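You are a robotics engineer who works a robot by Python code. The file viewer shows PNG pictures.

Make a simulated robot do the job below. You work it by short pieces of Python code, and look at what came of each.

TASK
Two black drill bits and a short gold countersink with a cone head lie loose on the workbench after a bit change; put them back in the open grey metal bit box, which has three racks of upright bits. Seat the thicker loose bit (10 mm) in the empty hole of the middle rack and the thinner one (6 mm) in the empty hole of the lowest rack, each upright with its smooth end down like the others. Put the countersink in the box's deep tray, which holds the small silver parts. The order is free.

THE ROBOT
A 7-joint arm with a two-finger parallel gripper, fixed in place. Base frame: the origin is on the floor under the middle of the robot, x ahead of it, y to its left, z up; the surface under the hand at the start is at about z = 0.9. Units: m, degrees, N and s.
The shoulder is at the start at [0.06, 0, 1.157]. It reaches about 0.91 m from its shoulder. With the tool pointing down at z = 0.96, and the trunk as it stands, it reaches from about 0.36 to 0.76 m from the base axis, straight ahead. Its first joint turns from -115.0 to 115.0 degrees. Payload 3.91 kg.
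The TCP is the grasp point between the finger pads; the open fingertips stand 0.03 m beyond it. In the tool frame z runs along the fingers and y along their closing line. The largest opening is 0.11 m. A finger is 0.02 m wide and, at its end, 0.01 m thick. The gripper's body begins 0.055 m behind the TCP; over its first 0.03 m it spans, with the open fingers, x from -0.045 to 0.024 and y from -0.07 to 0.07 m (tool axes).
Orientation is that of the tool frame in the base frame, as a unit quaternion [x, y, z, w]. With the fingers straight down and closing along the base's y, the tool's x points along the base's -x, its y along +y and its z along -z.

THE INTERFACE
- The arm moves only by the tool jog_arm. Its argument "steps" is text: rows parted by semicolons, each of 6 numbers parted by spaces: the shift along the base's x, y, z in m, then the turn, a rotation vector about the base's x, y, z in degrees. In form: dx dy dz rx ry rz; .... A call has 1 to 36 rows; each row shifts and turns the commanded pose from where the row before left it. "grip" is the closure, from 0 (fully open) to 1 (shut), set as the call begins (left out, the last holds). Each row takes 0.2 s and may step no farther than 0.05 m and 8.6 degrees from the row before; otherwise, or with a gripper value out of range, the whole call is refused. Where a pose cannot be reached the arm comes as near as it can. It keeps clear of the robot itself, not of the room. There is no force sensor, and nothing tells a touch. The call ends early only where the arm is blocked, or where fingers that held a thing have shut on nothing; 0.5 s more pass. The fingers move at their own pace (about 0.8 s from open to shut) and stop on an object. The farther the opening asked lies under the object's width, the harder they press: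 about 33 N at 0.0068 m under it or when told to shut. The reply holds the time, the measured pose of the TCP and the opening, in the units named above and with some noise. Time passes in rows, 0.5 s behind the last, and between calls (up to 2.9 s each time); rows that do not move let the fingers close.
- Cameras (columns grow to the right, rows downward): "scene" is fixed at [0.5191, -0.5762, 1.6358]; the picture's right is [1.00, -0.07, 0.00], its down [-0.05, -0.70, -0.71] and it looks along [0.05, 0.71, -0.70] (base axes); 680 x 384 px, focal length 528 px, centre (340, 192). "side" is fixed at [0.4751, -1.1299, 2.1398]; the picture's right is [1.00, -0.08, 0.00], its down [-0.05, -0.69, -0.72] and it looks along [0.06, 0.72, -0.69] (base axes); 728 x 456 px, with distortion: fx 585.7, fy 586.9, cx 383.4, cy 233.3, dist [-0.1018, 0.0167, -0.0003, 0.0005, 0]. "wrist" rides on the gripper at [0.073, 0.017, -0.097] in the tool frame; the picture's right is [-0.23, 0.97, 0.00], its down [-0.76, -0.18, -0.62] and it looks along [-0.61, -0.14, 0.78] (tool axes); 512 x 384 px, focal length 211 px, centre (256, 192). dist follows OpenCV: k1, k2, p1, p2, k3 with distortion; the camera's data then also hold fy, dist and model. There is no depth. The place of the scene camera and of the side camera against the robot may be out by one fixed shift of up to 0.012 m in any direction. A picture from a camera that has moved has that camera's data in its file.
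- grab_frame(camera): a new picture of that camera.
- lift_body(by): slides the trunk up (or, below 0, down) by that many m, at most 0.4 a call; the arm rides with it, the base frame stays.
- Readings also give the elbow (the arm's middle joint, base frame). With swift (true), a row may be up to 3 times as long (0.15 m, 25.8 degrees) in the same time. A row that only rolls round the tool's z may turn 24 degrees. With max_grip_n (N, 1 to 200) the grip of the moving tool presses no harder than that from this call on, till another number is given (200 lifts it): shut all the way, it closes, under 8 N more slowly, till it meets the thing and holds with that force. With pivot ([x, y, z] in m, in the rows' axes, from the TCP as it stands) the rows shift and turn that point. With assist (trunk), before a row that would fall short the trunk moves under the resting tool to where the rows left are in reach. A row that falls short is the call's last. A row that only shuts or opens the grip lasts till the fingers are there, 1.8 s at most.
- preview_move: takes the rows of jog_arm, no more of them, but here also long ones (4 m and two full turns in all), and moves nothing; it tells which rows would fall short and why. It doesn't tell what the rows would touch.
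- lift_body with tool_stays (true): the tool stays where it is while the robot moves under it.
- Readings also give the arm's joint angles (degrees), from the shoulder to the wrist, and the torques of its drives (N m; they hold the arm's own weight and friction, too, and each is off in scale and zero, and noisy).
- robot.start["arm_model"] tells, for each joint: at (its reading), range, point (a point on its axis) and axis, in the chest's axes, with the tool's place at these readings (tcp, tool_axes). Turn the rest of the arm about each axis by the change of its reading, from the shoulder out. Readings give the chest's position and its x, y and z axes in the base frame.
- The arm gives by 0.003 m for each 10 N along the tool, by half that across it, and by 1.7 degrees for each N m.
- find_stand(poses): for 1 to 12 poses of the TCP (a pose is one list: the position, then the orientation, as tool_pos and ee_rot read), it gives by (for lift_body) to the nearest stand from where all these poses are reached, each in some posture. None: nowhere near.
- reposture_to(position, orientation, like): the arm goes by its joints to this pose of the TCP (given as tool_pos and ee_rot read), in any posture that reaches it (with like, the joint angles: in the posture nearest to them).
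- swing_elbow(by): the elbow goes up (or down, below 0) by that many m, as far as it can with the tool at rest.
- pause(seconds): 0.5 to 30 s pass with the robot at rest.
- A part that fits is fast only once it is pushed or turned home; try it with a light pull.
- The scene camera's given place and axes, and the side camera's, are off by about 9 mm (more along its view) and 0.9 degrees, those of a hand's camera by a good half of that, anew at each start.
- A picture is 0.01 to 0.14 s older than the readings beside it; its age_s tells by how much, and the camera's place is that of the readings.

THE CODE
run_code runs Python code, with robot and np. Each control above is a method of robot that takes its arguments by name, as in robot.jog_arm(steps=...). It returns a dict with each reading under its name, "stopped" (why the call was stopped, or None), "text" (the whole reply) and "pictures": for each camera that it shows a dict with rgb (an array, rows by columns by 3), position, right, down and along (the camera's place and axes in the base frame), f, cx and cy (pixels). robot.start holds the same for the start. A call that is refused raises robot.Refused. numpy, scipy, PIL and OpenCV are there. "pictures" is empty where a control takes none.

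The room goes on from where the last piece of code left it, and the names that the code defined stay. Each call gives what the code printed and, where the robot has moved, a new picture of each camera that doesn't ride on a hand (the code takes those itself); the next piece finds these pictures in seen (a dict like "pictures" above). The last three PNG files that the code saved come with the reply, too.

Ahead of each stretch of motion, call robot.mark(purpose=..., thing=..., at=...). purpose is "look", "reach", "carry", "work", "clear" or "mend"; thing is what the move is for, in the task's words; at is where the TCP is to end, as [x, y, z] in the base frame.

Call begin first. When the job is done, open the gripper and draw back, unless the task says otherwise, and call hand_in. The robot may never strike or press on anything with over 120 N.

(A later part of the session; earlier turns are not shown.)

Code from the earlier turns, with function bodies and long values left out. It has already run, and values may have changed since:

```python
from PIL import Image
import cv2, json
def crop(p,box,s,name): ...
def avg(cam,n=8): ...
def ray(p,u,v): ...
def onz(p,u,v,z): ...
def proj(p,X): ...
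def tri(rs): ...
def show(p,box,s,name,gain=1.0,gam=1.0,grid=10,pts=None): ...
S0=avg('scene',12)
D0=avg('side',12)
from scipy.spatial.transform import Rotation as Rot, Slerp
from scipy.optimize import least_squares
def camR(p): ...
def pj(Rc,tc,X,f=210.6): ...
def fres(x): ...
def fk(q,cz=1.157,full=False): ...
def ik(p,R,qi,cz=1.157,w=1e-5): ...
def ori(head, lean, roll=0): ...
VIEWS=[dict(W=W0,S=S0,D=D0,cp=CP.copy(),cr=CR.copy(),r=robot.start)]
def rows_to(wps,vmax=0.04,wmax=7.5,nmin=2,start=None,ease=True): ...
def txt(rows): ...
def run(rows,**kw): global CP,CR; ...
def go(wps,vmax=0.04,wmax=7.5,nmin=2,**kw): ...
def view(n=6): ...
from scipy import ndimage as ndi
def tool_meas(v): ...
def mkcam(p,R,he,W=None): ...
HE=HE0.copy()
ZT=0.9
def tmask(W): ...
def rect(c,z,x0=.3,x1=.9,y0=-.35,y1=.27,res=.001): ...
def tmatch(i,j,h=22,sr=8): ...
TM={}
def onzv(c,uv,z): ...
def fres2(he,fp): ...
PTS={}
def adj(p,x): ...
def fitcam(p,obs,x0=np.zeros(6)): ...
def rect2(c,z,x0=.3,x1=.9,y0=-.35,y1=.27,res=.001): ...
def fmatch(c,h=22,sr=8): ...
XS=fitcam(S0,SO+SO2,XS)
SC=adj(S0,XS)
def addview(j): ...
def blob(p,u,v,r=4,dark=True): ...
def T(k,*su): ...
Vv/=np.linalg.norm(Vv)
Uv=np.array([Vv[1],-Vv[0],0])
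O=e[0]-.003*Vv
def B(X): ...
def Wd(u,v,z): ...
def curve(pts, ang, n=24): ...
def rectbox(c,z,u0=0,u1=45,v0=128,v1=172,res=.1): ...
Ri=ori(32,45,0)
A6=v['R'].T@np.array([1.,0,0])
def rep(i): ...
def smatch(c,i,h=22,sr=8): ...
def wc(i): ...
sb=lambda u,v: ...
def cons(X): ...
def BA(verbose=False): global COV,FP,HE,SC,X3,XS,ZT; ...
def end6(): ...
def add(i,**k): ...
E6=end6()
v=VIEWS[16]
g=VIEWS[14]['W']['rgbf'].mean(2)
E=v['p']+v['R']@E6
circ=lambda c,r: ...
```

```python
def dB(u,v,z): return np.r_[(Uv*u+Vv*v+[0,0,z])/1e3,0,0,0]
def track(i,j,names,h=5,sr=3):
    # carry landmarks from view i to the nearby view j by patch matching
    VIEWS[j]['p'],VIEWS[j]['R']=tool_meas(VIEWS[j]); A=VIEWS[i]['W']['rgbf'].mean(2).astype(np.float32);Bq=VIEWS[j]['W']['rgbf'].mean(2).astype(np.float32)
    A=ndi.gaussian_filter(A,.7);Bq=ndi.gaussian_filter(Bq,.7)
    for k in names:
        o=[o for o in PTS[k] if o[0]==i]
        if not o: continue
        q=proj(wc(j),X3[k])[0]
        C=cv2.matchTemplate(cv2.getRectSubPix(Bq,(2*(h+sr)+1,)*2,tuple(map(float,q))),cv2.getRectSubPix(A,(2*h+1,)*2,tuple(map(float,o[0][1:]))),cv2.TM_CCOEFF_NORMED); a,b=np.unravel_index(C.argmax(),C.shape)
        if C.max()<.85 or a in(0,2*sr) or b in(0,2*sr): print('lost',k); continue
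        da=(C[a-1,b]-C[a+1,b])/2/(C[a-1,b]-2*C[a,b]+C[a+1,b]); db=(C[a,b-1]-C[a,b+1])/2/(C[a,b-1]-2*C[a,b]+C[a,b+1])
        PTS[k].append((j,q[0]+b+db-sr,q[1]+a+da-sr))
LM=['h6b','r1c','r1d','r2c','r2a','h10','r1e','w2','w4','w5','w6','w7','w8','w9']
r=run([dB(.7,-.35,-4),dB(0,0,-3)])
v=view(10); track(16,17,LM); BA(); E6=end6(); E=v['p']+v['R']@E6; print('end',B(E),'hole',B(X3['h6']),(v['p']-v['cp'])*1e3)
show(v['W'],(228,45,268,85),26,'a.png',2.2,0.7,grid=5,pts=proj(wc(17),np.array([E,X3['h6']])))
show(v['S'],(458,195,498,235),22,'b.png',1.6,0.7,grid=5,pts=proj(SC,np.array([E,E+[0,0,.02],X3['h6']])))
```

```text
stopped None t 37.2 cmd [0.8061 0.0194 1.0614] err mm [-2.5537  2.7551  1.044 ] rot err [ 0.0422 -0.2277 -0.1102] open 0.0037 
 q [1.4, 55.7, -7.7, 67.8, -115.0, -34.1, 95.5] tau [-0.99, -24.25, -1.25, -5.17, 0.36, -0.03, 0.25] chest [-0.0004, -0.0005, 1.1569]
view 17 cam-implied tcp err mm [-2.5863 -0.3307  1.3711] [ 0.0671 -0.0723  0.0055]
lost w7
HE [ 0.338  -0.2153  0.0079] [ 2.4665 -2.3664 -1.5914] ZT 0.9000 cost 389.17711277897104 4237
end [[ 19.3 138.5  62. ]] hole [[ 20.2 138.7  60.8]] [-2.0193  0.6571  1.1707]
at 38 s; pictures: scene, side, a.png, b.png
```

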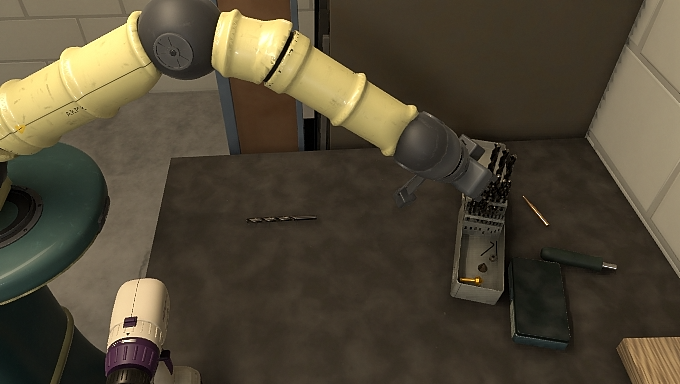

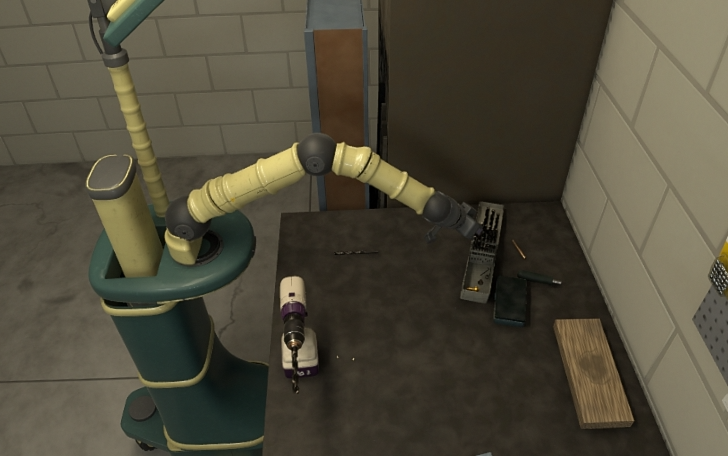

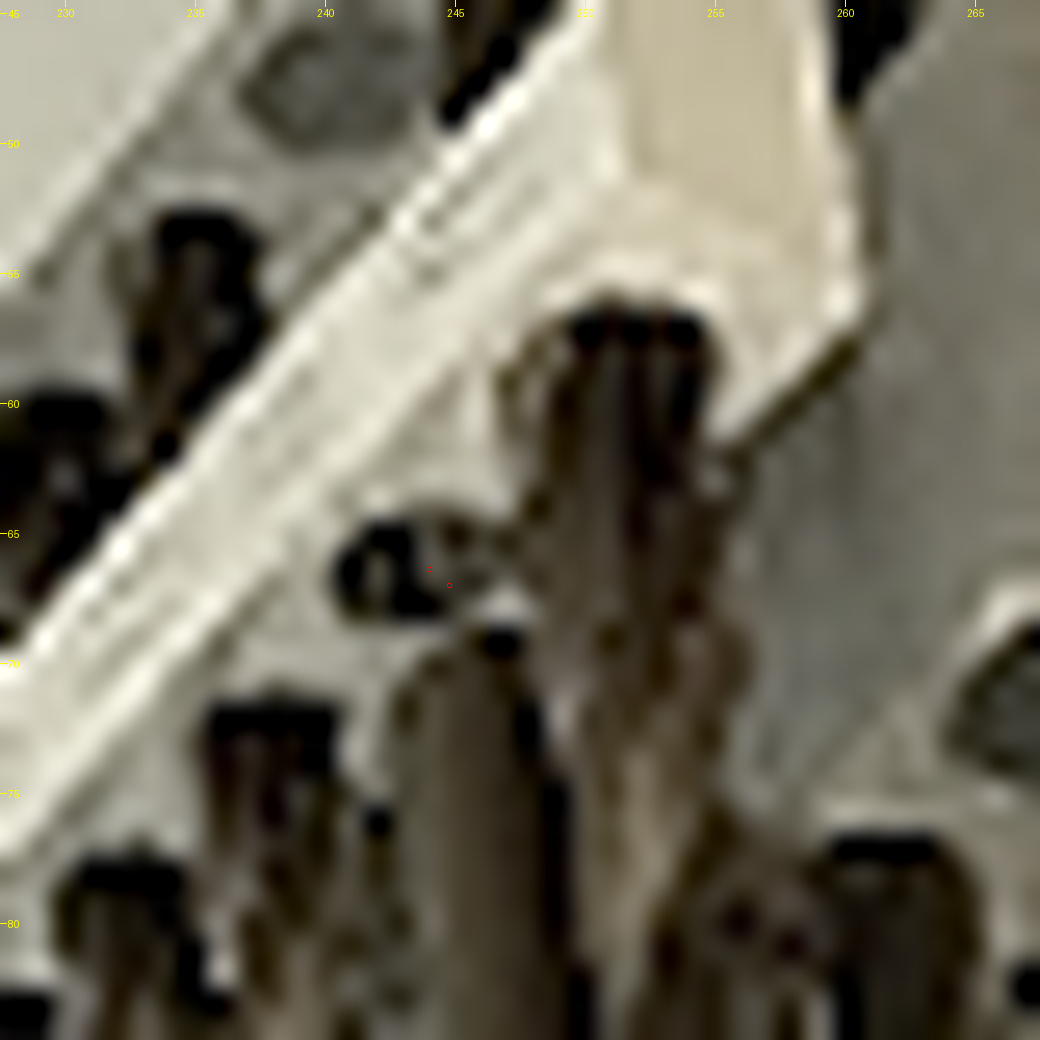

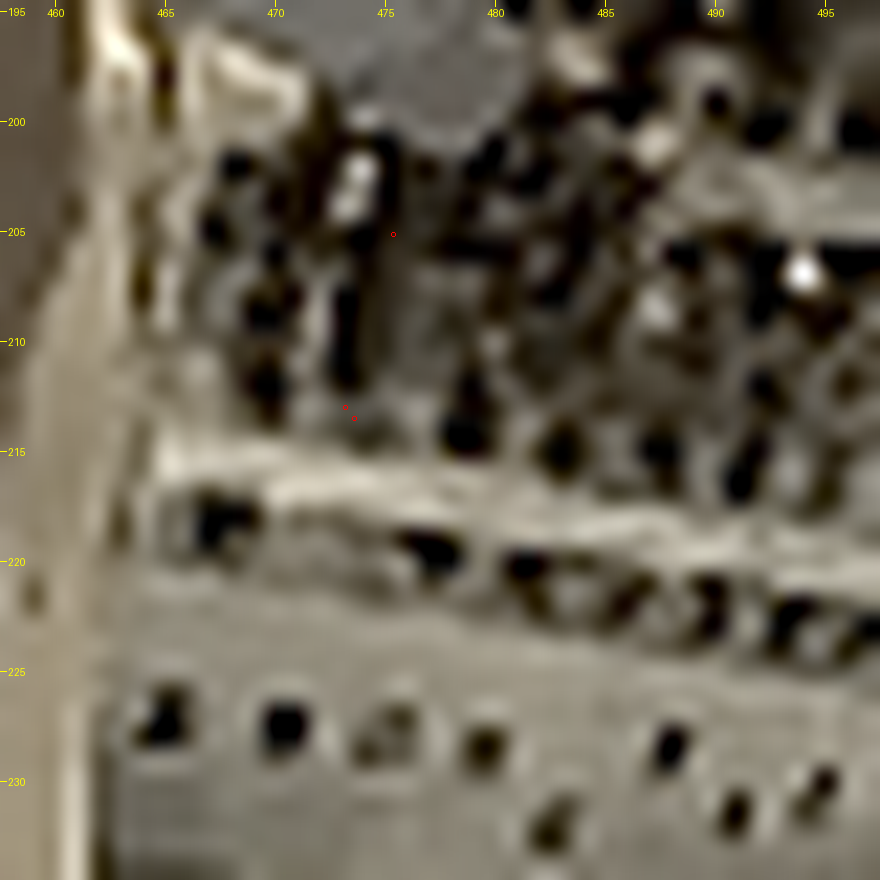

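```python
def multi(ps,box,s,name,gain=2.2,gam=.7,grid=10):
    ims=[]
    for p in ps: show(p,box,s,'/tmp/t.png',gain,gam,grid); ims.append(np.array(Image.open('/tmp/t.png')))
    Image.fromarray(np.hstack(ims)).save(name)
multi([VIEWS[i]['W'] for i in(14,16,17)],(228,50,283,205),8,'a.png',2.6)
multi([VIEWS[i]['W'] for i in(15,16,17)],(243,140,278,200),13,'b.png',3.5,grid=5)
multi([S0]+[VIEWS[i]['S'] for i in(16,17)],(460,190,490,235),15,'c.png',1.6,grid=5)
```

```text
at 38 s; pictures: b.png, t.png, c.png
```

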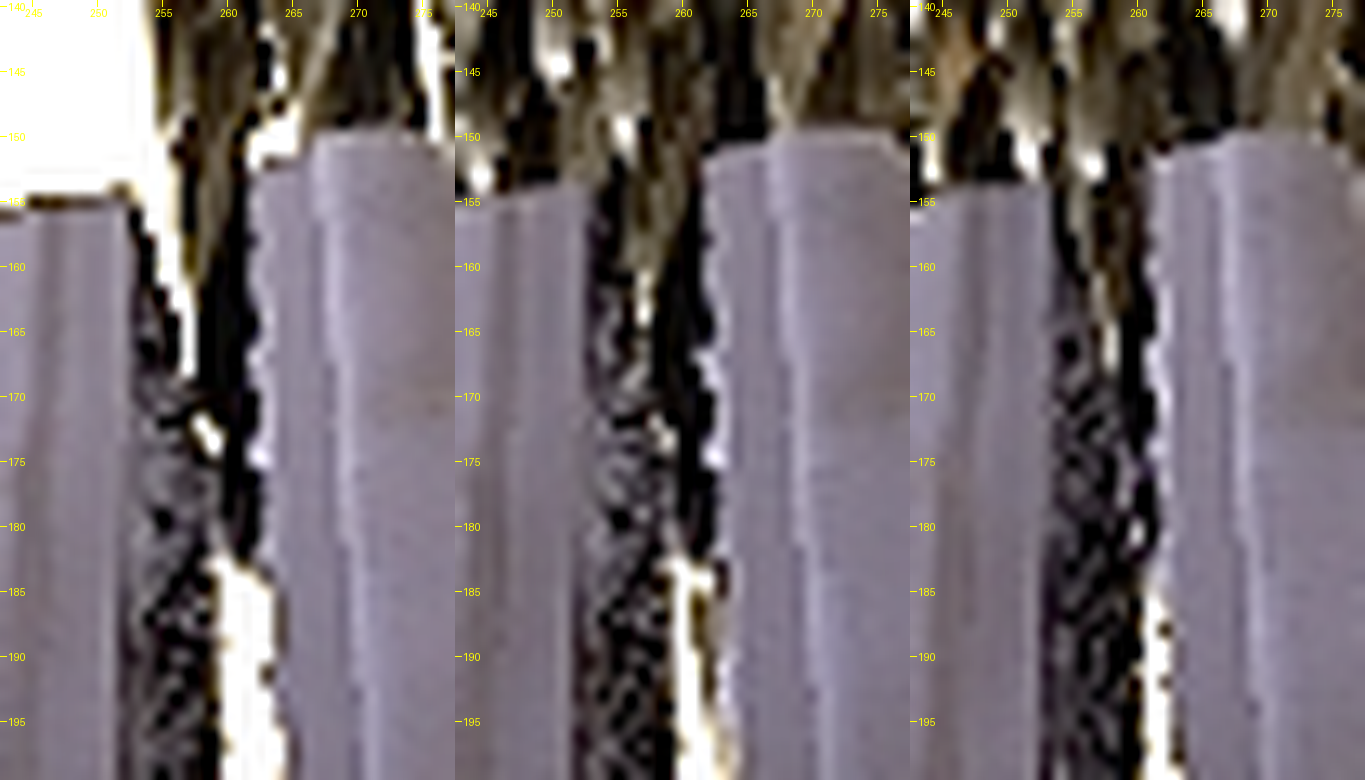

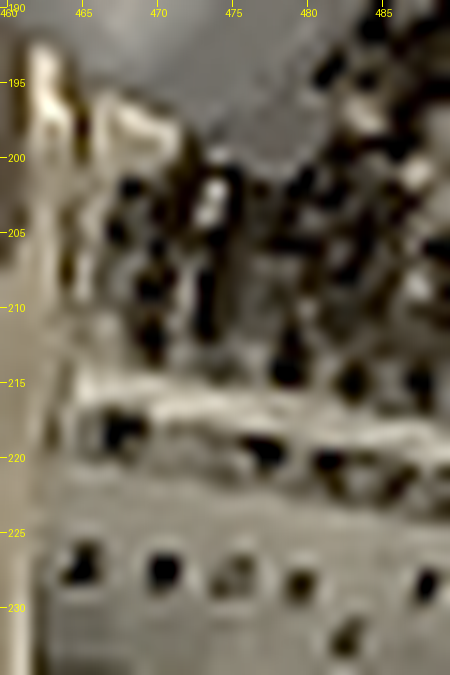

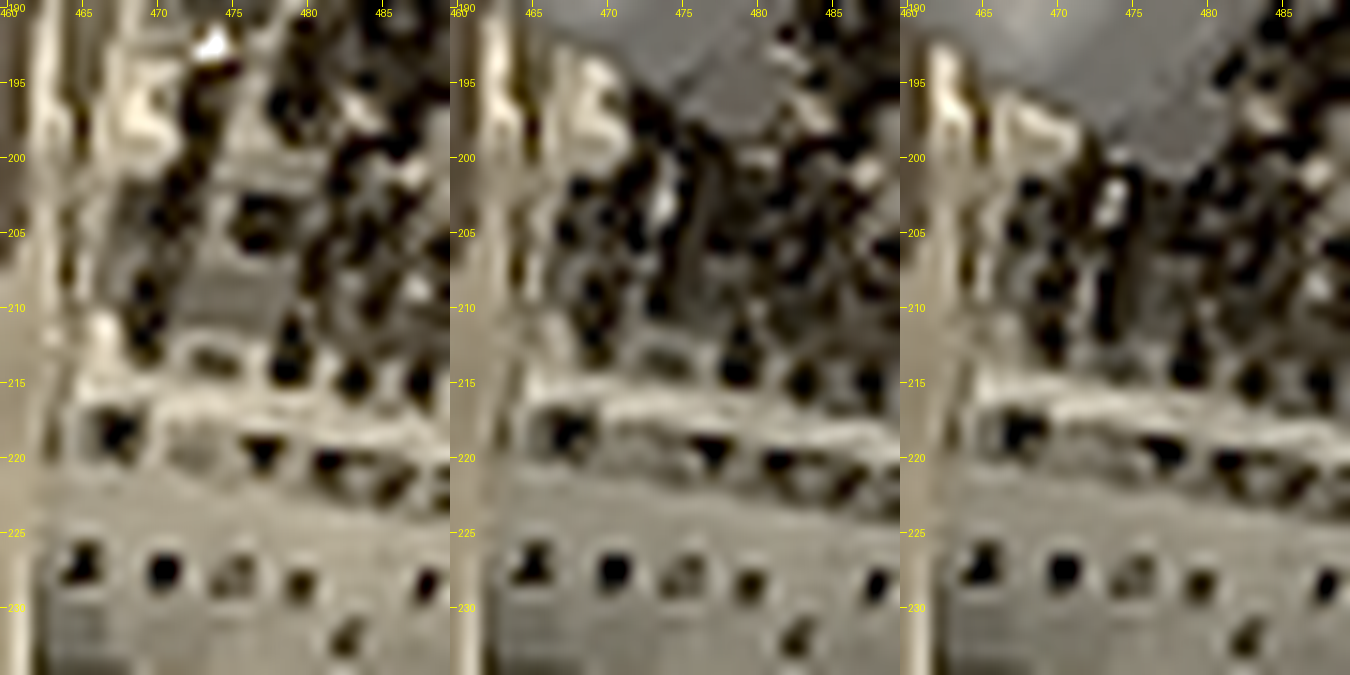

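View /workdir/runs/start0/a.png

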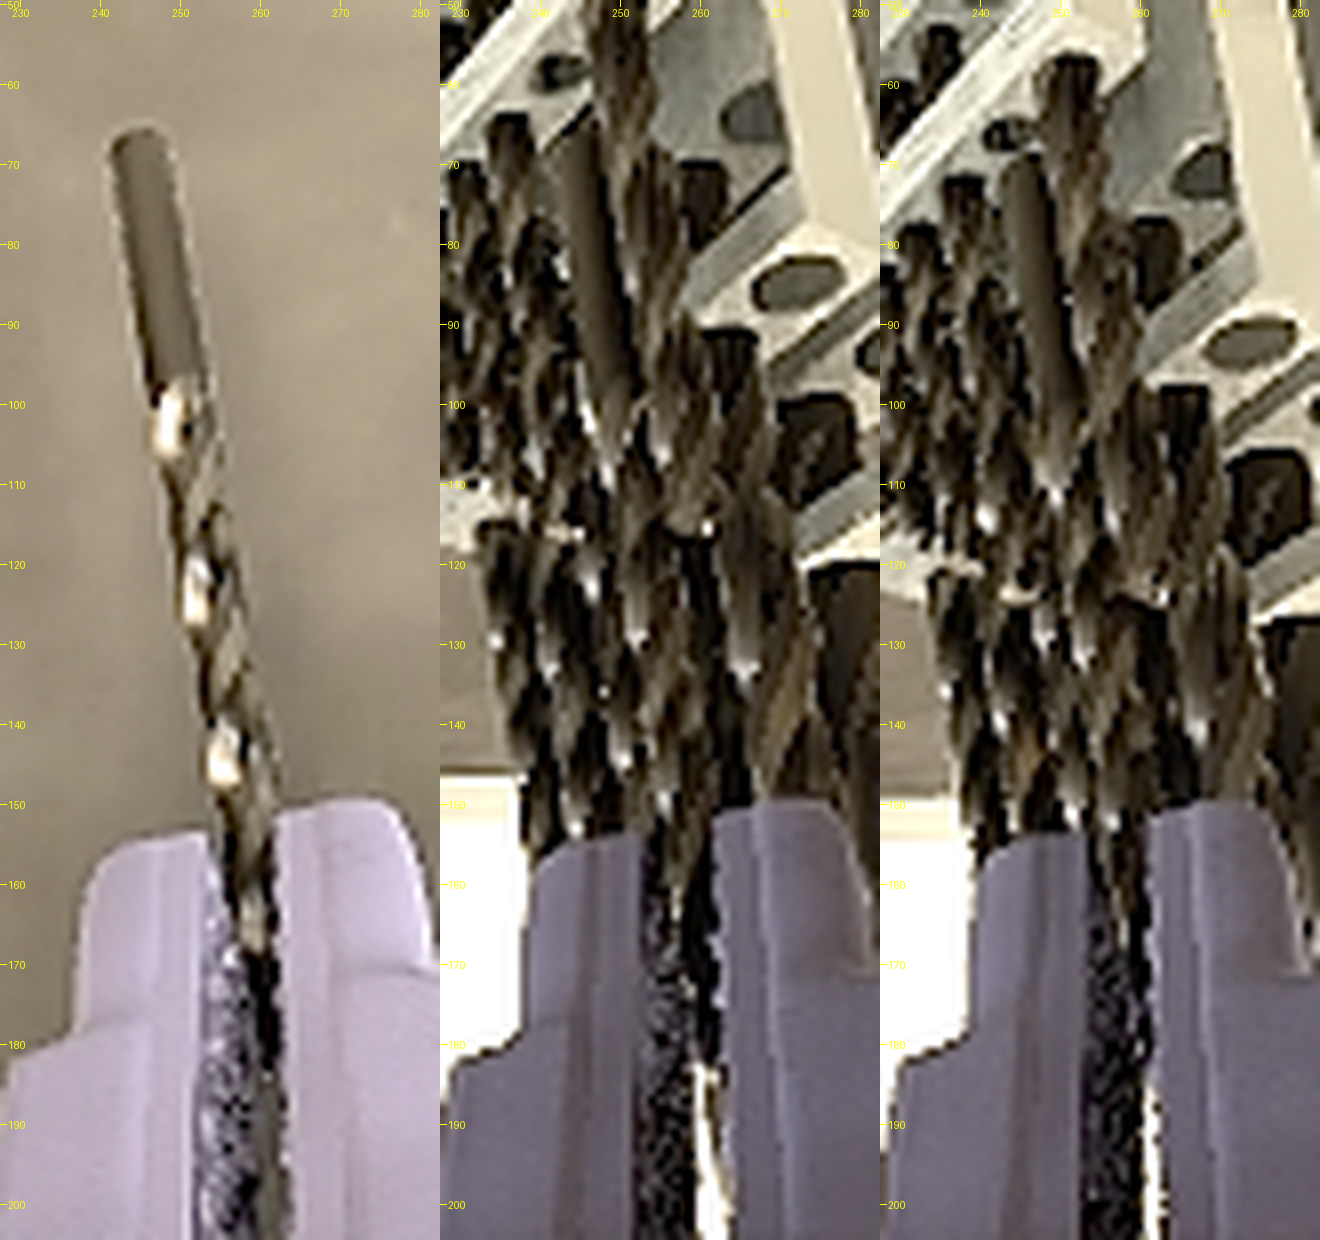

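```python
def multi(ps,box,s,name,gain=2.2,gam=.7,grid=10):
    ims=[]
    for p in ps: show(p,box,s,'/tmp/t.bmp',gain,gam,grid); ims.append(np.array(Image.open('/tmp/t.bmp')))
    Image.fromarray(np.hstack(ims)).save(name)
W17=avg('wrist',20); S17=avg('scene',20); D17=avg('side',20)
print(np.abs(W17['rgbf']-VIEWS[17]['W']['rgbf'])[50:200,230:280].mean())
for p in (S0,VIEWS[16]['S'],S17):
    print('    ',np.arange(467,481)); 
    for vv in range(204,217): print(vv,p['rgbf'].mean(2)[vv,467:481].round(0).astype(int))
print(np.arange(238,254))
for vv in list(range(62,76))+[80,85,90]: print(vv,W17['rgbf'].mean(2)[vv,238:254].round(0).astype(int))
print(proj(SC,np.array([Wd(20.2,138.7,z) for z in(60.8,65,70,75,80)])), proj(wc(17),np.array([Wd(20.2,138.7,z) for z in(60.8,65,70,75,80)])))
multi([D0,VIEWS[16]['D'],D17],(465,230,490,262),18,'a.png',1.6,grid=5)
```

```text
0.4871311111111111
     [467 468 469 470 471 472 473 474 475 476 477 478 479 480]
204 [39 15 22  0  5  3 25 79 38  5 19  8 11 48]
205 [37 31 22 13  3 29 38 67 17  6  3  8 17 34]
206 [40 40 45 18 29 22 62 71 63  2  2  8 22 11]
207 [47 61 44 22 28 27 58 60 66 70 57 44 55  4]
208 [52 50  7 13 13 33 44 40 39 43 49 49 37  5]
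209 [52 44  0  5 23 43 42 43 43 46 44 49 40  7]
210 [46 17 13  9 26 46 42 43 43 45 43 51 36 57]
211 [115  15  12   1  36  39  36  38  37  33  41  36   4  34]
212 [123  27   0  21  59  84  87  75  72  55  57  25   0  30]
213 [108  40  12  11  78  71  27  42  62  93 104  22   9   7]
214 [113  84  38  48  75  61  22  16  18  82  77   0   0  20]
215 [104 100 115 102  90  75  76  64  62  87  90  15   8  34]
216 [104  97  82  93 111 113 116 118 103 109 106 101 107 106]
     [467 468 469 470 471 472 473 474 475 476 477 478 479 480]
204 [14 22 24  0 11  0 54 56  0 13  6  3  2  9]
205 [ 0  7 25 13  2  0 27  0  4 16  1  5  7 17]
206 [16 13 25 10 22  0 16  1 10 14  1  0  6  0]
207 [28 50 37 24 22 40 52  1 10 14 37 27 31  7]
208 [40 40  7 13  3 24 15  2 11 14 29 30 26  9]
209 [40 33  0  5 20 50  4  4 14 13 23  7 17  9]
210 [36 13 13  3 19 42  0  2 16 22 17 16 17 53]
211 [73 11  9  2 28 46 27 17 19 24 29 29  9 31]
212 [84 31  0 17 36 59 62 53 52 38 38 18  0 29]
213 [88 43 11  8 53 53 25 29 42 65 72 17  9  8]
214 [76 51 22 28 49 41 21 12 12 54 53  0  0 15]
215 [101  90 100  92  74  55  60  43  38  51  57   9   2  20]
216 [ 94  85  76  87  99 102 104 107  92  91  80  80  74  65]
     [467 468 469 470 471 472 473 474 475 476 477 478 479 480]
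204 [15 21 24  1  3  2 77 45  0  8  8  4  1 37]
205 [ 0  8 28 13  3  7 10  0  3  9 12  2  7 16]
206 [17 13 28  0 19  8  9  1  8 13  6  0  0  0]
207 [27 51 43  6 20 36 26  2  8 19 37 28 32  7]
208 [39 44  6  7  2 61  0  3  9 18 27 24 26  4]
209 [39 41  0  0 21 75  1  5 10 25 25  9 14  7]
210 [37 21 14 12 24 57  0  7  9 27 20 16 17 51]
211 [75 22  9  5 56 33  0  7 16 28 29 27  8 28]
212 [65 29  1  0 29 35  3  7 37 35 33 17  0 29]
213 [64 39 15  3 51 59 31 32 40 63 63 15  1  9]
214 [74 53 38 21 47 41 23 17 16 45 47  0  0 15]
215 [103  95 106 100  76  63  55  23  35  40  52   7   2  18]
216 [ 93  91  82  93 104 102 106 109  92  92  78  85  76  64]
[238 239 240 241 242 243 244 245 246 247 248 249 250 251 252 253]
62 [79 65 88 93 67 50 57 66 68 41 24  4  7  7  0  1]
63 [69 86 80 65 64 61 71 69 74 52 20  6  8  9  1  0]
64 [86 90 70 51 70 42 29 32 49 50  4  9 10 11  1  7]
65 [84 66 76 37  0  0 16  2 13  9 13 12 12 13  1  7]
66 [83 59 51  0 10  0 22 12 19 12 14 14 14 15  4  6]
67 [44 59 34  0 14  0  9 11 10 35 13 16 14 15  5  6]
68 [55 58 56  6  7  0  0 13 39 60 35 16 16 17  6  5]
69 [56 56 60 49 43 45 42 21  3  0 17 19 18  4  8  5]
70 [65 64 61 57 46 50 11 10  7  2 17 24 20 10 10  4]
71 [21 29 40 48 53 17 15 12  9  3 11 33 27 11  9  6]
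72 [ 0  0  0 31 43  7 17 12  9  4  0 47 16 12  9 19]
73 [ 1  1  0 52 38 15 19 12  9  4  0 28 16 13 16 19]
74 [ 2  0  0 43 34 19 18 13 10  5  1 11 19 13 32 20]
75 [ 0 11  2 13 32 16 20 14 10  5  2  0 20 12 31 21]
80 [ 7  5 13 13 13  6 30 17 13  9  4  0 17 32 33  6]
85 [34 37  2  0  0 22 30 18 14 11  7  3  0 10 12  9]
90 [23  2  5  1  0  4  0 28 15 14 10  6  2  0 41 28]
[[473.5785 213.473 ]
 [474.0285 211.8492]
 [474.5679 209.9027]
 [475.1115 207.9413]
 [475.6592 205.965 ]] [[244.0685  66.4356]
 [244.8959  71.3161]
 [245.8881  77.1686]
 [246.8882  83.0678]
 [247.8963  89.0143]]
at 38 s; pictures: a.png
```

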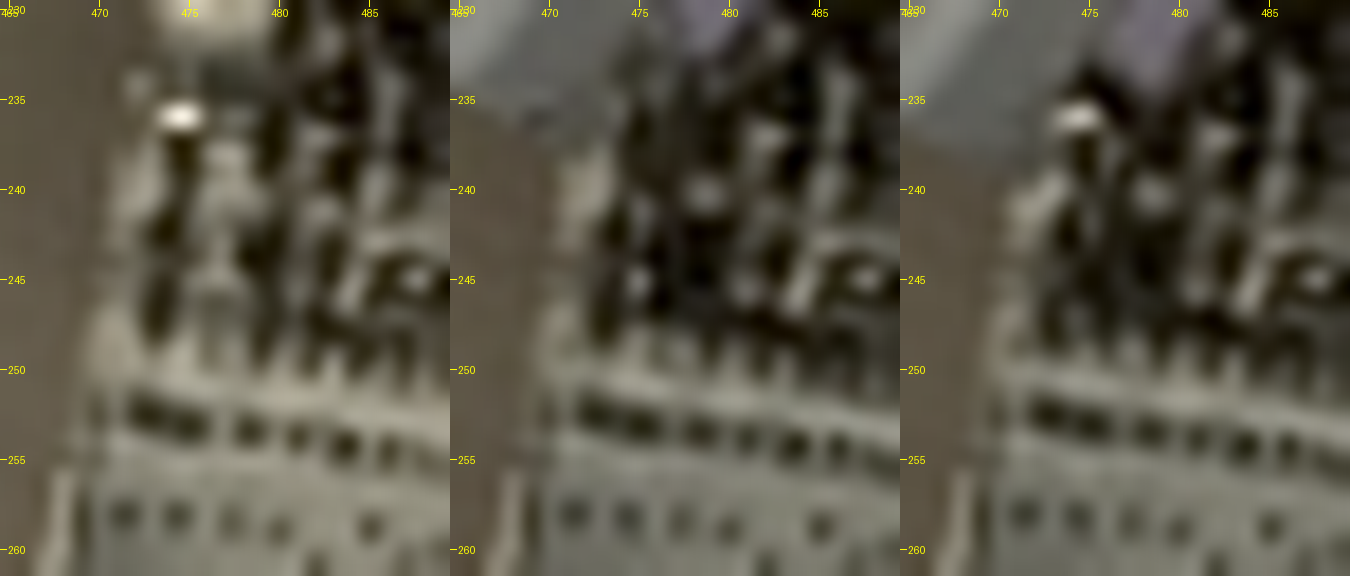

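```python
def look(prev,names=None,box=(228,45,268,85)):
    global E6
    v=view(12); j=len(VIEWS)-1; track(prev,j,names or LM); BA(); E6=end6(); E=v['p']+v['R']@E6; print('nominal end',B(E),'hole',B(X3['h6']),'vs cmd',(v['p']-v['cp'])*1e3); return v,j
r=run([dB(1.1,.3,0)])
v,j=look(17)
ax=np.array([X3['h6']+[0,0,z] for z in(0,.005,.01,.015,.02)])
show(v['W'],(228,55,268,95),26,'a.png',2.2,0.7,grid=5,pts=proj(wc(j),ax))
multi([S17,v['S']],(462,198,487,223),24,'b.png',1.6,grid=5)
multi([W17,v['W']],(228,50,283,205),8,'c.png',2.6)
```

```text
stopped None t 38.2 cmd [0.8072 0.0194 1.0614] err mm [-0.6925  0.2112  1.544 ] rot err [ 0.1139 -0.2529  0.0628] open 0.0033 
 q [1.4, 56.0, -7.9, 67.1, -115.3, -34.6, 95.8] tau [-0.85, -25.29, -0.98, -5.74, 0.58, 0.12, 0.17] chest [0.0003, -0.0006, 1.1569]
view 18 cam-implied tcp err mm [-1.34    0.0135  2.3608] [ 0.0739 -0.1155  0.1534]
HE [ 0.3432 -0.216   0.0155] [ 2.4857 -2.3583 -1.6801] ZT 0.9000 cost 398.24415362365767 4269
nominal end [[ 20.9 138.7  61.9]] hole [[ 20.3 138.7  60.9]] vs cmd [-1.4268  0.2145  1.0519]
at 38 s; pictures: scene, side, a.png, b.png, c.png
```

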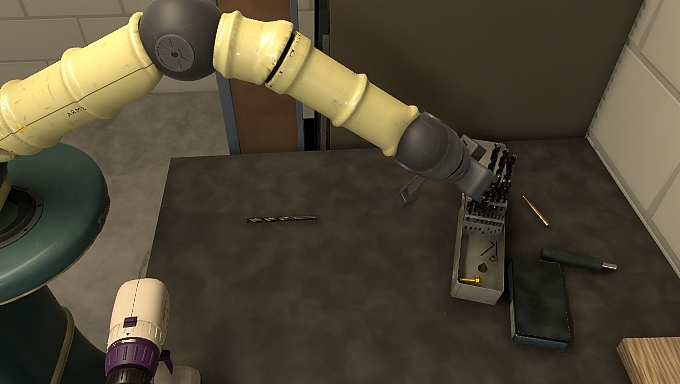

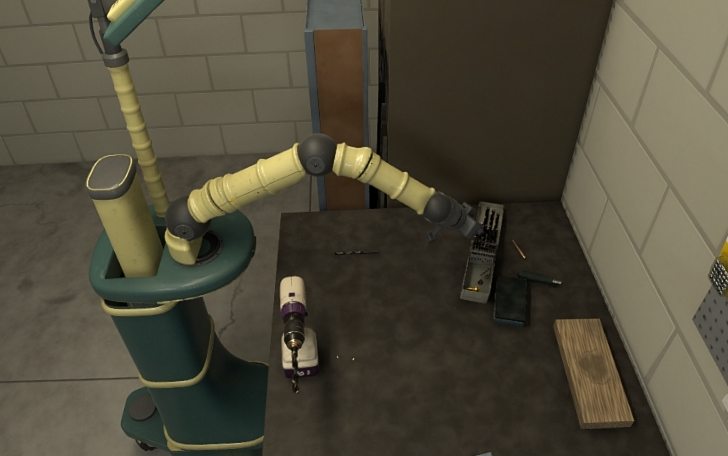

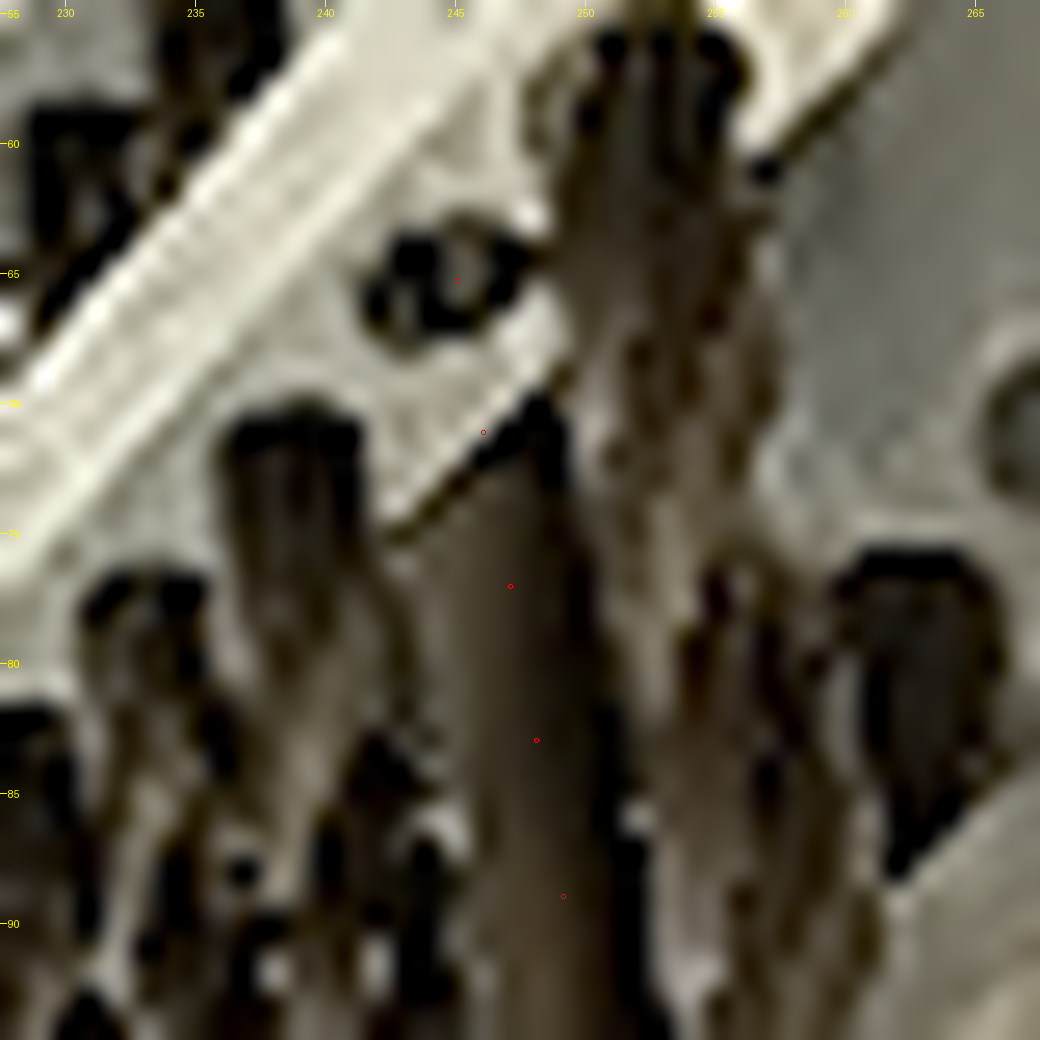

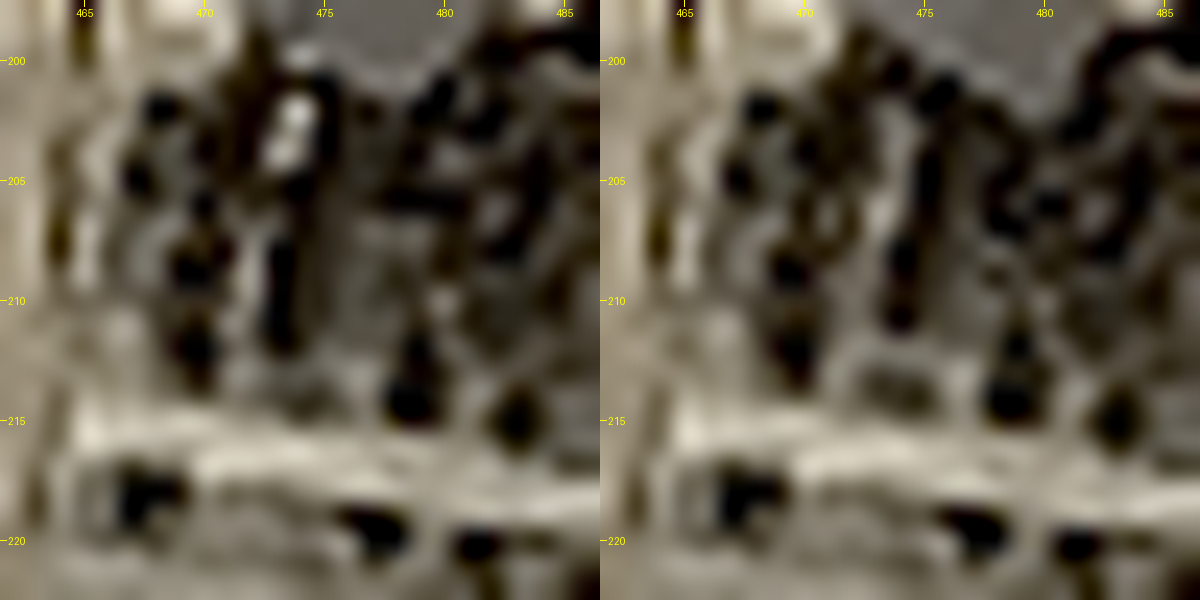

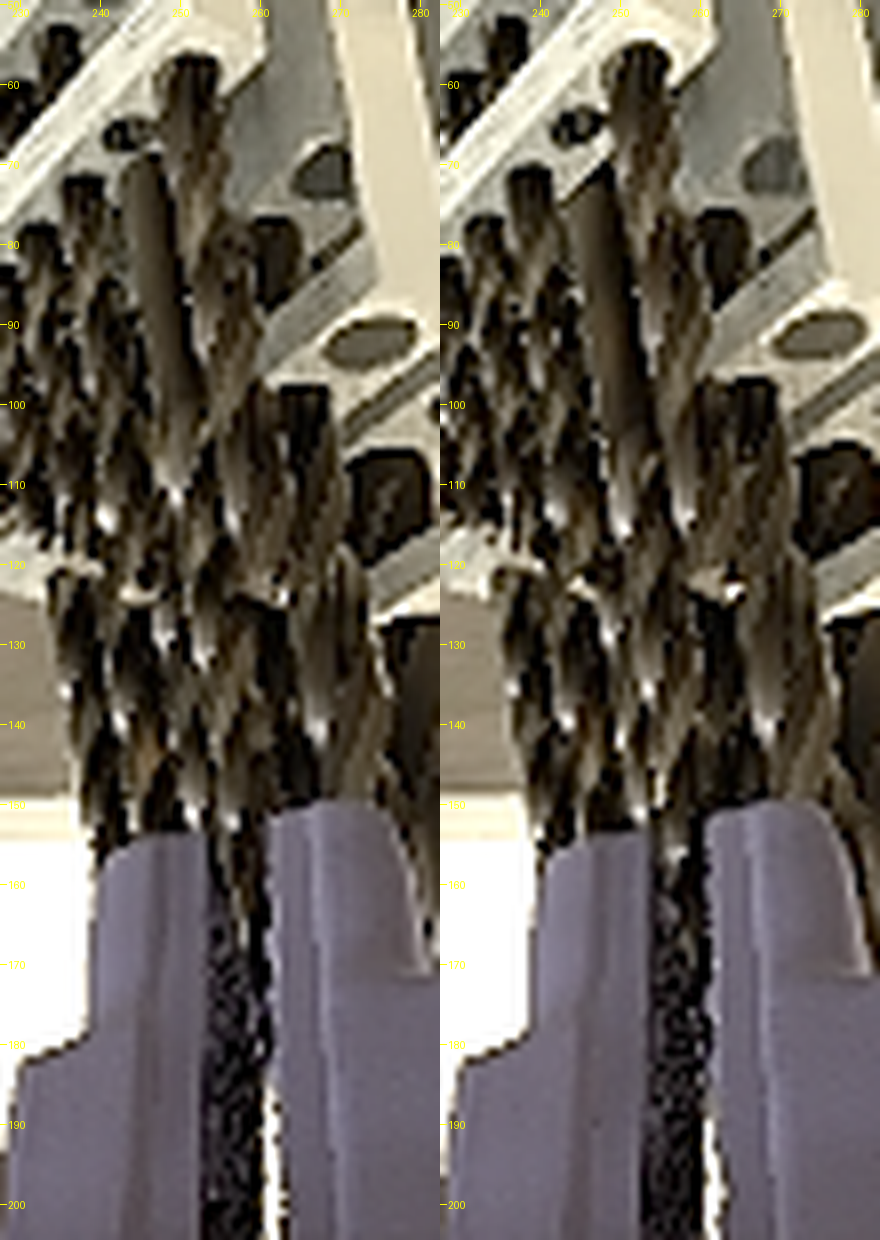

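```python
r=run([dB(-.4,-.3,-5.5),dB(0,0,-4),dB(0,0,-3.5)])
S18=VIEWS[18]['S'];W18=VIEWS[18]['W']
v,j=look(18)
ax=np.array([X3['h6']+[0,0,z] for z in(0,.005,.01,.015,.02)])
show(v['W'],(228,55,268,95),26,'a.png',2.2,0.7,grid=5,pts=proj(wc(j),ax))
multi([S18,v['S']],(462,198,487,223),24,'b.png',1.6,grid=5)
multi([W18,v['W']],(228,50,283,205),8,'c.png',2.6)
```

```text
stopped None t 39.3 cmd [0.8067 0.0192 1.0484] err mm [-2.6192 -0.0277  1.944 ] rot err [ 0.2869 -0.3133 -0.0089] open 0.0045 
 q [1.8, 56.9, -6.9, 67.6, -113.9, -33.5, 93.7] tau [-1.03, -23.35, -1.34, -3.96, 0.05, 0.08, 0.33] chest [-0.0008, -0.0002, 1.1574]
view 19 cam-implied tcp err mm [-1.7892 -0.7995  3.4113] [ 0.206  -0.3108  0.061 ]
lost r1e
HE [ 0.3441 -0.2169  0.019 ] [ 2.446  -2.3594 -1.6001] ZT 0.8999 cost 408.93215080964484 4299
nominal end [[ 20.5 138.6  50.5]] hole [[ 20.4 138.7  60.7]] vs cmd [-1.8212  0.1064  2.632 ]
at 41 s; pictures: scene, side, a.png, b.png, c.png
```

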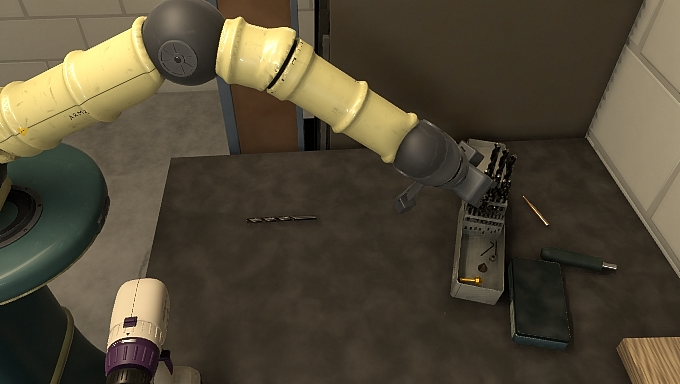

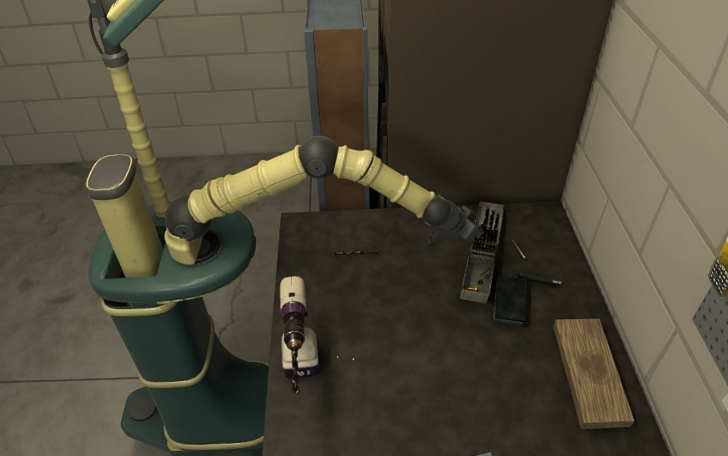

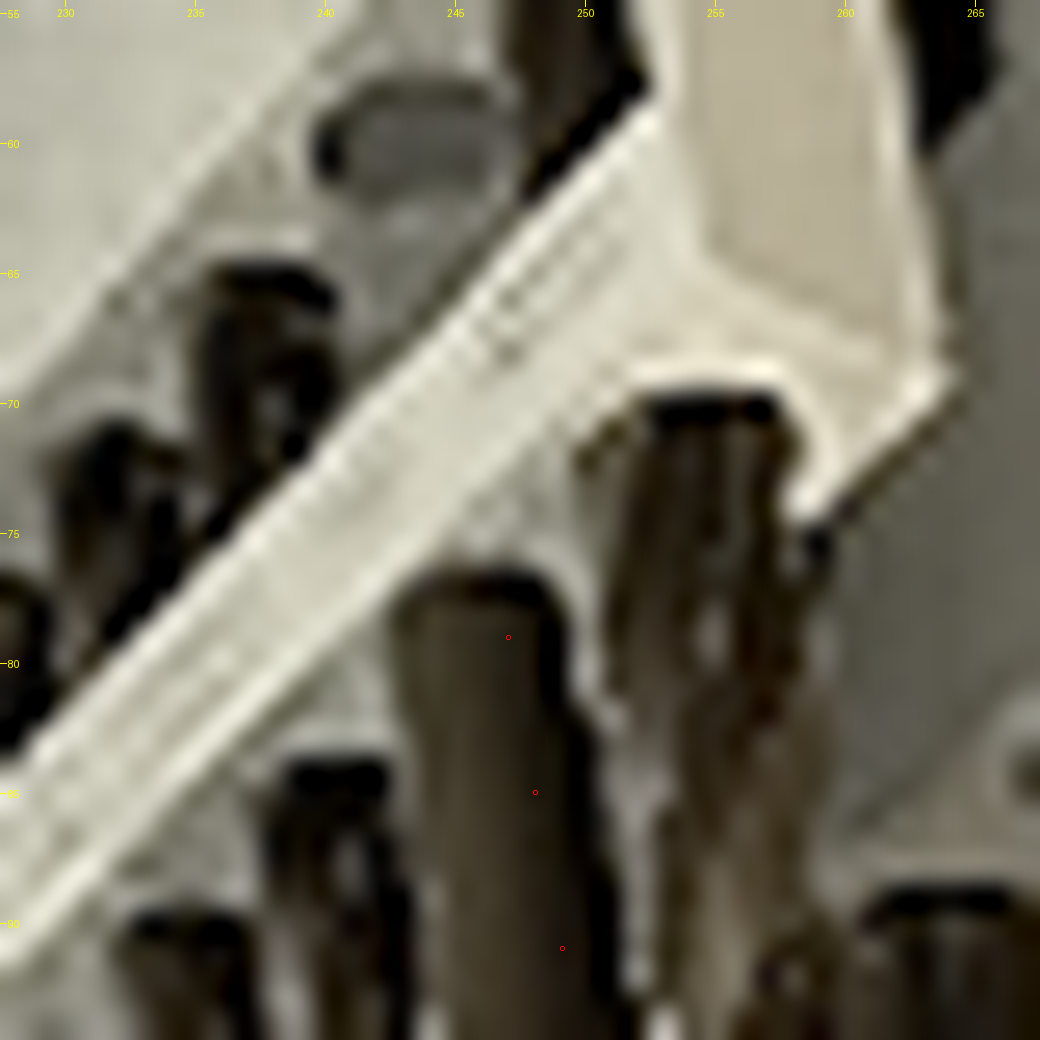

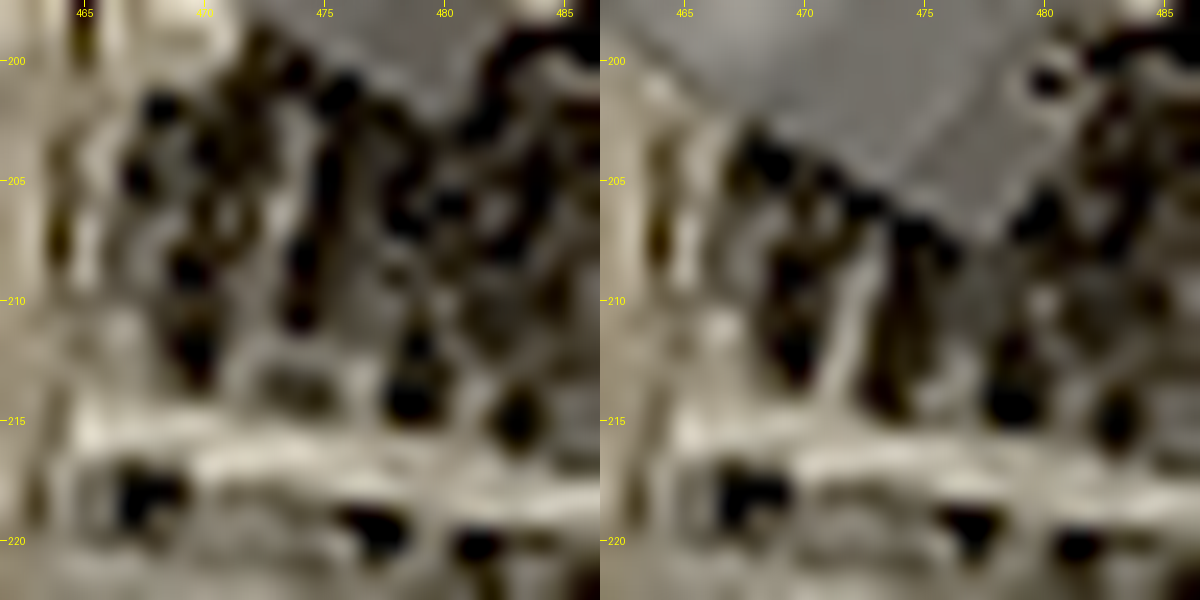

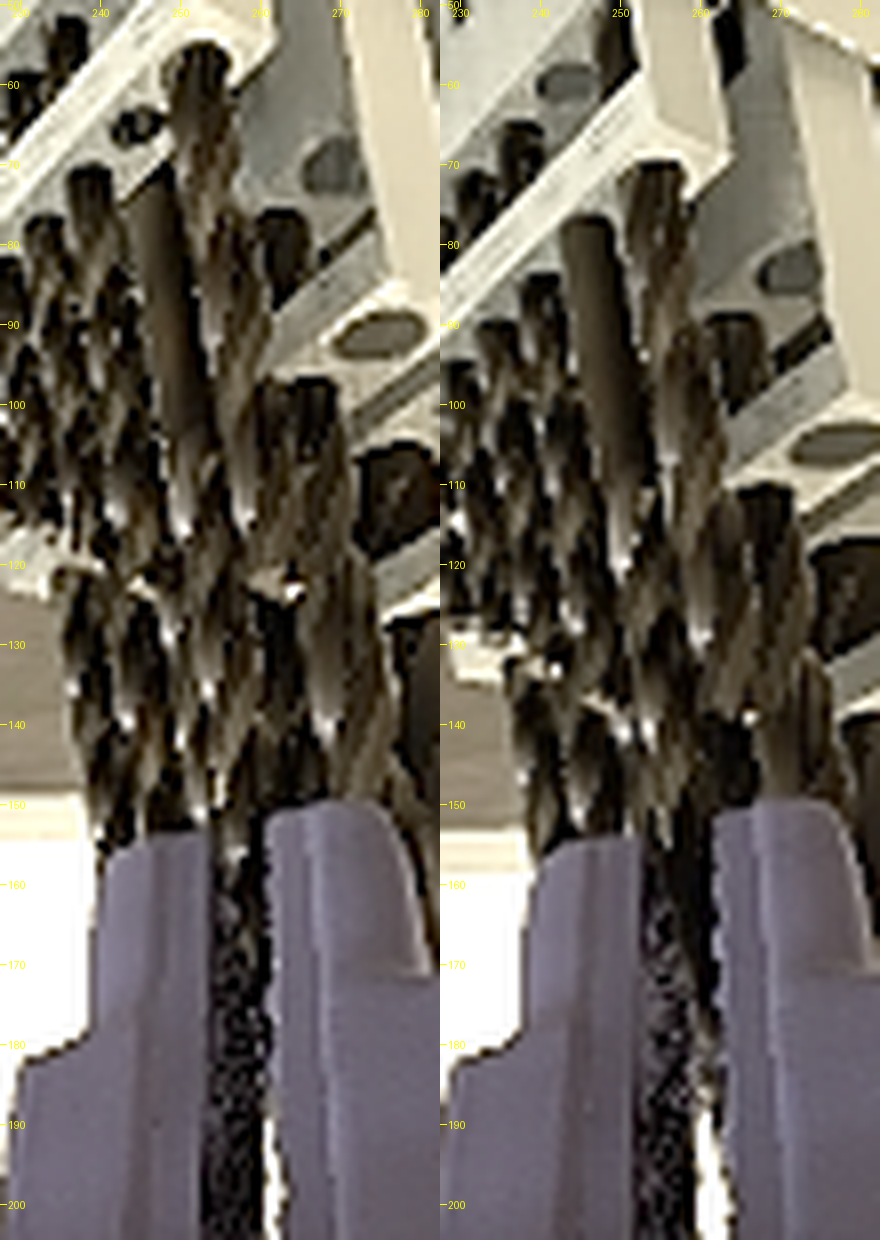

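```python
Wn=avg('wrist',16); Sn=avg('scene',16)
print(np.abs(Wn['rgbf']-VIEWS[19]['W']['rgbf'])[50:200,230:280].mean())
print('    ',np.arange(467,481))
for vv in range(207,218): print(vv,Sn['rgbf'].mean(2)[vv,467:481].round(0).astype(int))
print('  ',np.arange(238,256)-200)
for vv in list(range(73,100)): print(vv,Wn['rgbf'].mean(2)[vv,238:256].round(0).clip(0,99).astype(int))
print(proj(SC,ax),proj(wc(19),ax))
print('hole in 18',proj(wc(18),X3['h6']))
for vv in list(range(61,71)): print(vv,W18['rgbf'].mean(2)[vv,238:256].round(0).clip(0,99).astype(int))
multi([VIEWS[19]['W'],Wn],(228,50,283,205),8,'c.png',2.6)
```

```text
1.2920777777777779
     [467 468 469 470 471 472 473 474 475 476 477 478 479 480]
207 [27 45 42 13 29  4 26  0  0 28 44 48  0  0]
208 [40 41  6  7  6 15 42  1  5  0 20 19 14  6]
209 [39 41  1  1 16 56 59  1  6  6 25 21 17  9]
210 [35 25  2 15 22 67 27  1  6 19 22 21 18 50]
211 [87 20  7  3 28 74 10  3  4 19 20 19 10 27]
212 [66 26  1  0 42 77  6  6  7 36 33  6  1 27]
213 [70 38 13  2 76 51  3  8 13 49 57  6  6  9]
214 [80 58 41 38 79 36  2  6 55 61 39  0  0 10]
215 [ 99  91 102  95  83  70  31  12  38  40  44   4   0  13]
216 [ 91  88  76  86  94  95  99 101  91  91  72  69  68  55]
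217 [ 14  33  41 105 104  98  88  93  92  97  93  74  84  78]
   [38 39 40 41 42 43 44 45 46 47 48 49 50 51 52 53 54 55]
73 [14 91 91 78 66 82 88 86 84 54 52 55 17 24  7  3  5  2]
74 [89 92 75 67 72 86 88 81 52 64 43 50 25 24  2  4  4  2]
75 [98 83 73 77 83 90 87 60 71 56 54 53 35 23  2  5  4  2]
76 [85 83 82 85 90 94 52 28 36 26 46 66 46 14  3  6  4 12]
77 [85 86 83 91 96 33  2  3  1  0  0 39 61  7  5  7  4  7]
78 [82 87 91 89 50  3 11 10  6  4  1  7 56  2  7  8  3 18]
79 [84 92 87 51 33  9 15 11  8  5  1  0 47  6 10  8 10 30]
80 [92 88 42 51 41 14 15 11  8  5  2  0 63 10 13 12  6 18]
81 [92 31 39 54 58 14 14 12  9  5  2  0 54 14 14 16 10  6]
82 [26 34 53 55 59 19 12 12 10  6  3  0 14 45 18 18  5  6]
83 [38 63 55 55 59 32 12 13 10  6  3  1  0 27 23 21  6  8]
84 [36  0  0  0  0 28 12 14 11  7  3  2  0 31 32 30  5  7]
85 [13  0  0  0  0 30 13 16 11  8  3  2  0 35 46 39  7  7]
86 [ 2  0  1  1  6 25 15 16 13  9  5  2  0 20 50  6 10  7]
87 [ 0  3  0 13  0 13 16 16 13 10  4  2  0 19 37  9 11 13]
88 [ 1  4  4 20  0 12 22 16 14 10  6  3  0  6 41 12 10 27]
89 [ 7  9  3  8  0  0 38 16 13 11  5  3  1  0 37  8  8 28]
90 [20 16 10  0  1  0 26 17 14 10  6  3  1  0 41  8 16 31]
91 [28 22  5  4  1  0 29 17 13 10  7  2  1  0 35  7 14 33]
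92 [36 29  3  4  1  0 23 19 13 11  7  4  2  0 48 10 21 32]
93 [41 46  3  5 10  0 25 17 13 11  8  4  2  0  9  9 22 33]
94 [23 43  5  7 11  0 57 17 12 11  7  3  3  1  4 70 19 30]
95 [ 3 19  5 24 11  0 78 13 12 11  8  5  2  1  1 12 18 24]
96 [ 6  7  6 23 14  3 43 11 13 11  9  5  4  2  2  3 15 20]
97 [ 4 10 11 30 21  5  0  9 15 12 10  6  4  2  2  5 14 15]
98 [ 9 11  8 27 23  4  4 12 17 13 10  7  3  2  1  7  4 14]
99 [24 41 18 28  2  7 16 31 17 13 10  7  4  2  2  1  7 18]
[[473.6026 213.5067]
 [474.1386 211.5732]
 [474.6788 209.625 ]
 [475.223  207.6619]
 [475.7714 205.6839]] [[247.0723  79.0297]
 [248.1017  84.9817]
 [249.1391  90.9805]
 [250.1848  97.0265]
 [251.2387 103.1203]]
hole in 18 [[245.1124  65.2957]]
61 [80 89 80 92 89 58 72 59 67 79 53 15  3  6  8  1  2  4]
62 [89 71 93 99 58 52 72 72 69 73 63  9  5  7  6  5  2  6]
63 [82 91 97 66 57 42 47 15 19 43 91 14  6  7  7  2  7  6]
64 [88 97 65 62 48  0  0 17  8  0  8  8  9 10  8  6  6  5]
65 [95 70 58 36 14  0  0 19 16  0  9 11 11 12 11  4  7  4]
66 [71 51 65 39  0 15  0 15  4  1 64 31 13 15 14  5  7  3]
67 [58 58 66 54  4 14  0  0  9 71 87 53 15 21 18  6  5  2]
68 [62 60 61 67 45 17 34 63 50 75 80 46 20 25  3  7  5 19]
69 [69 72 69 64 64 64 65 62 58 64 71  8 29 28  7 10  4 18]
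70 [36 12 21 63 64 55 60 55 60 73  0 14 42 35  8  8  7 16]
at 41 s; pictures: c.png
```

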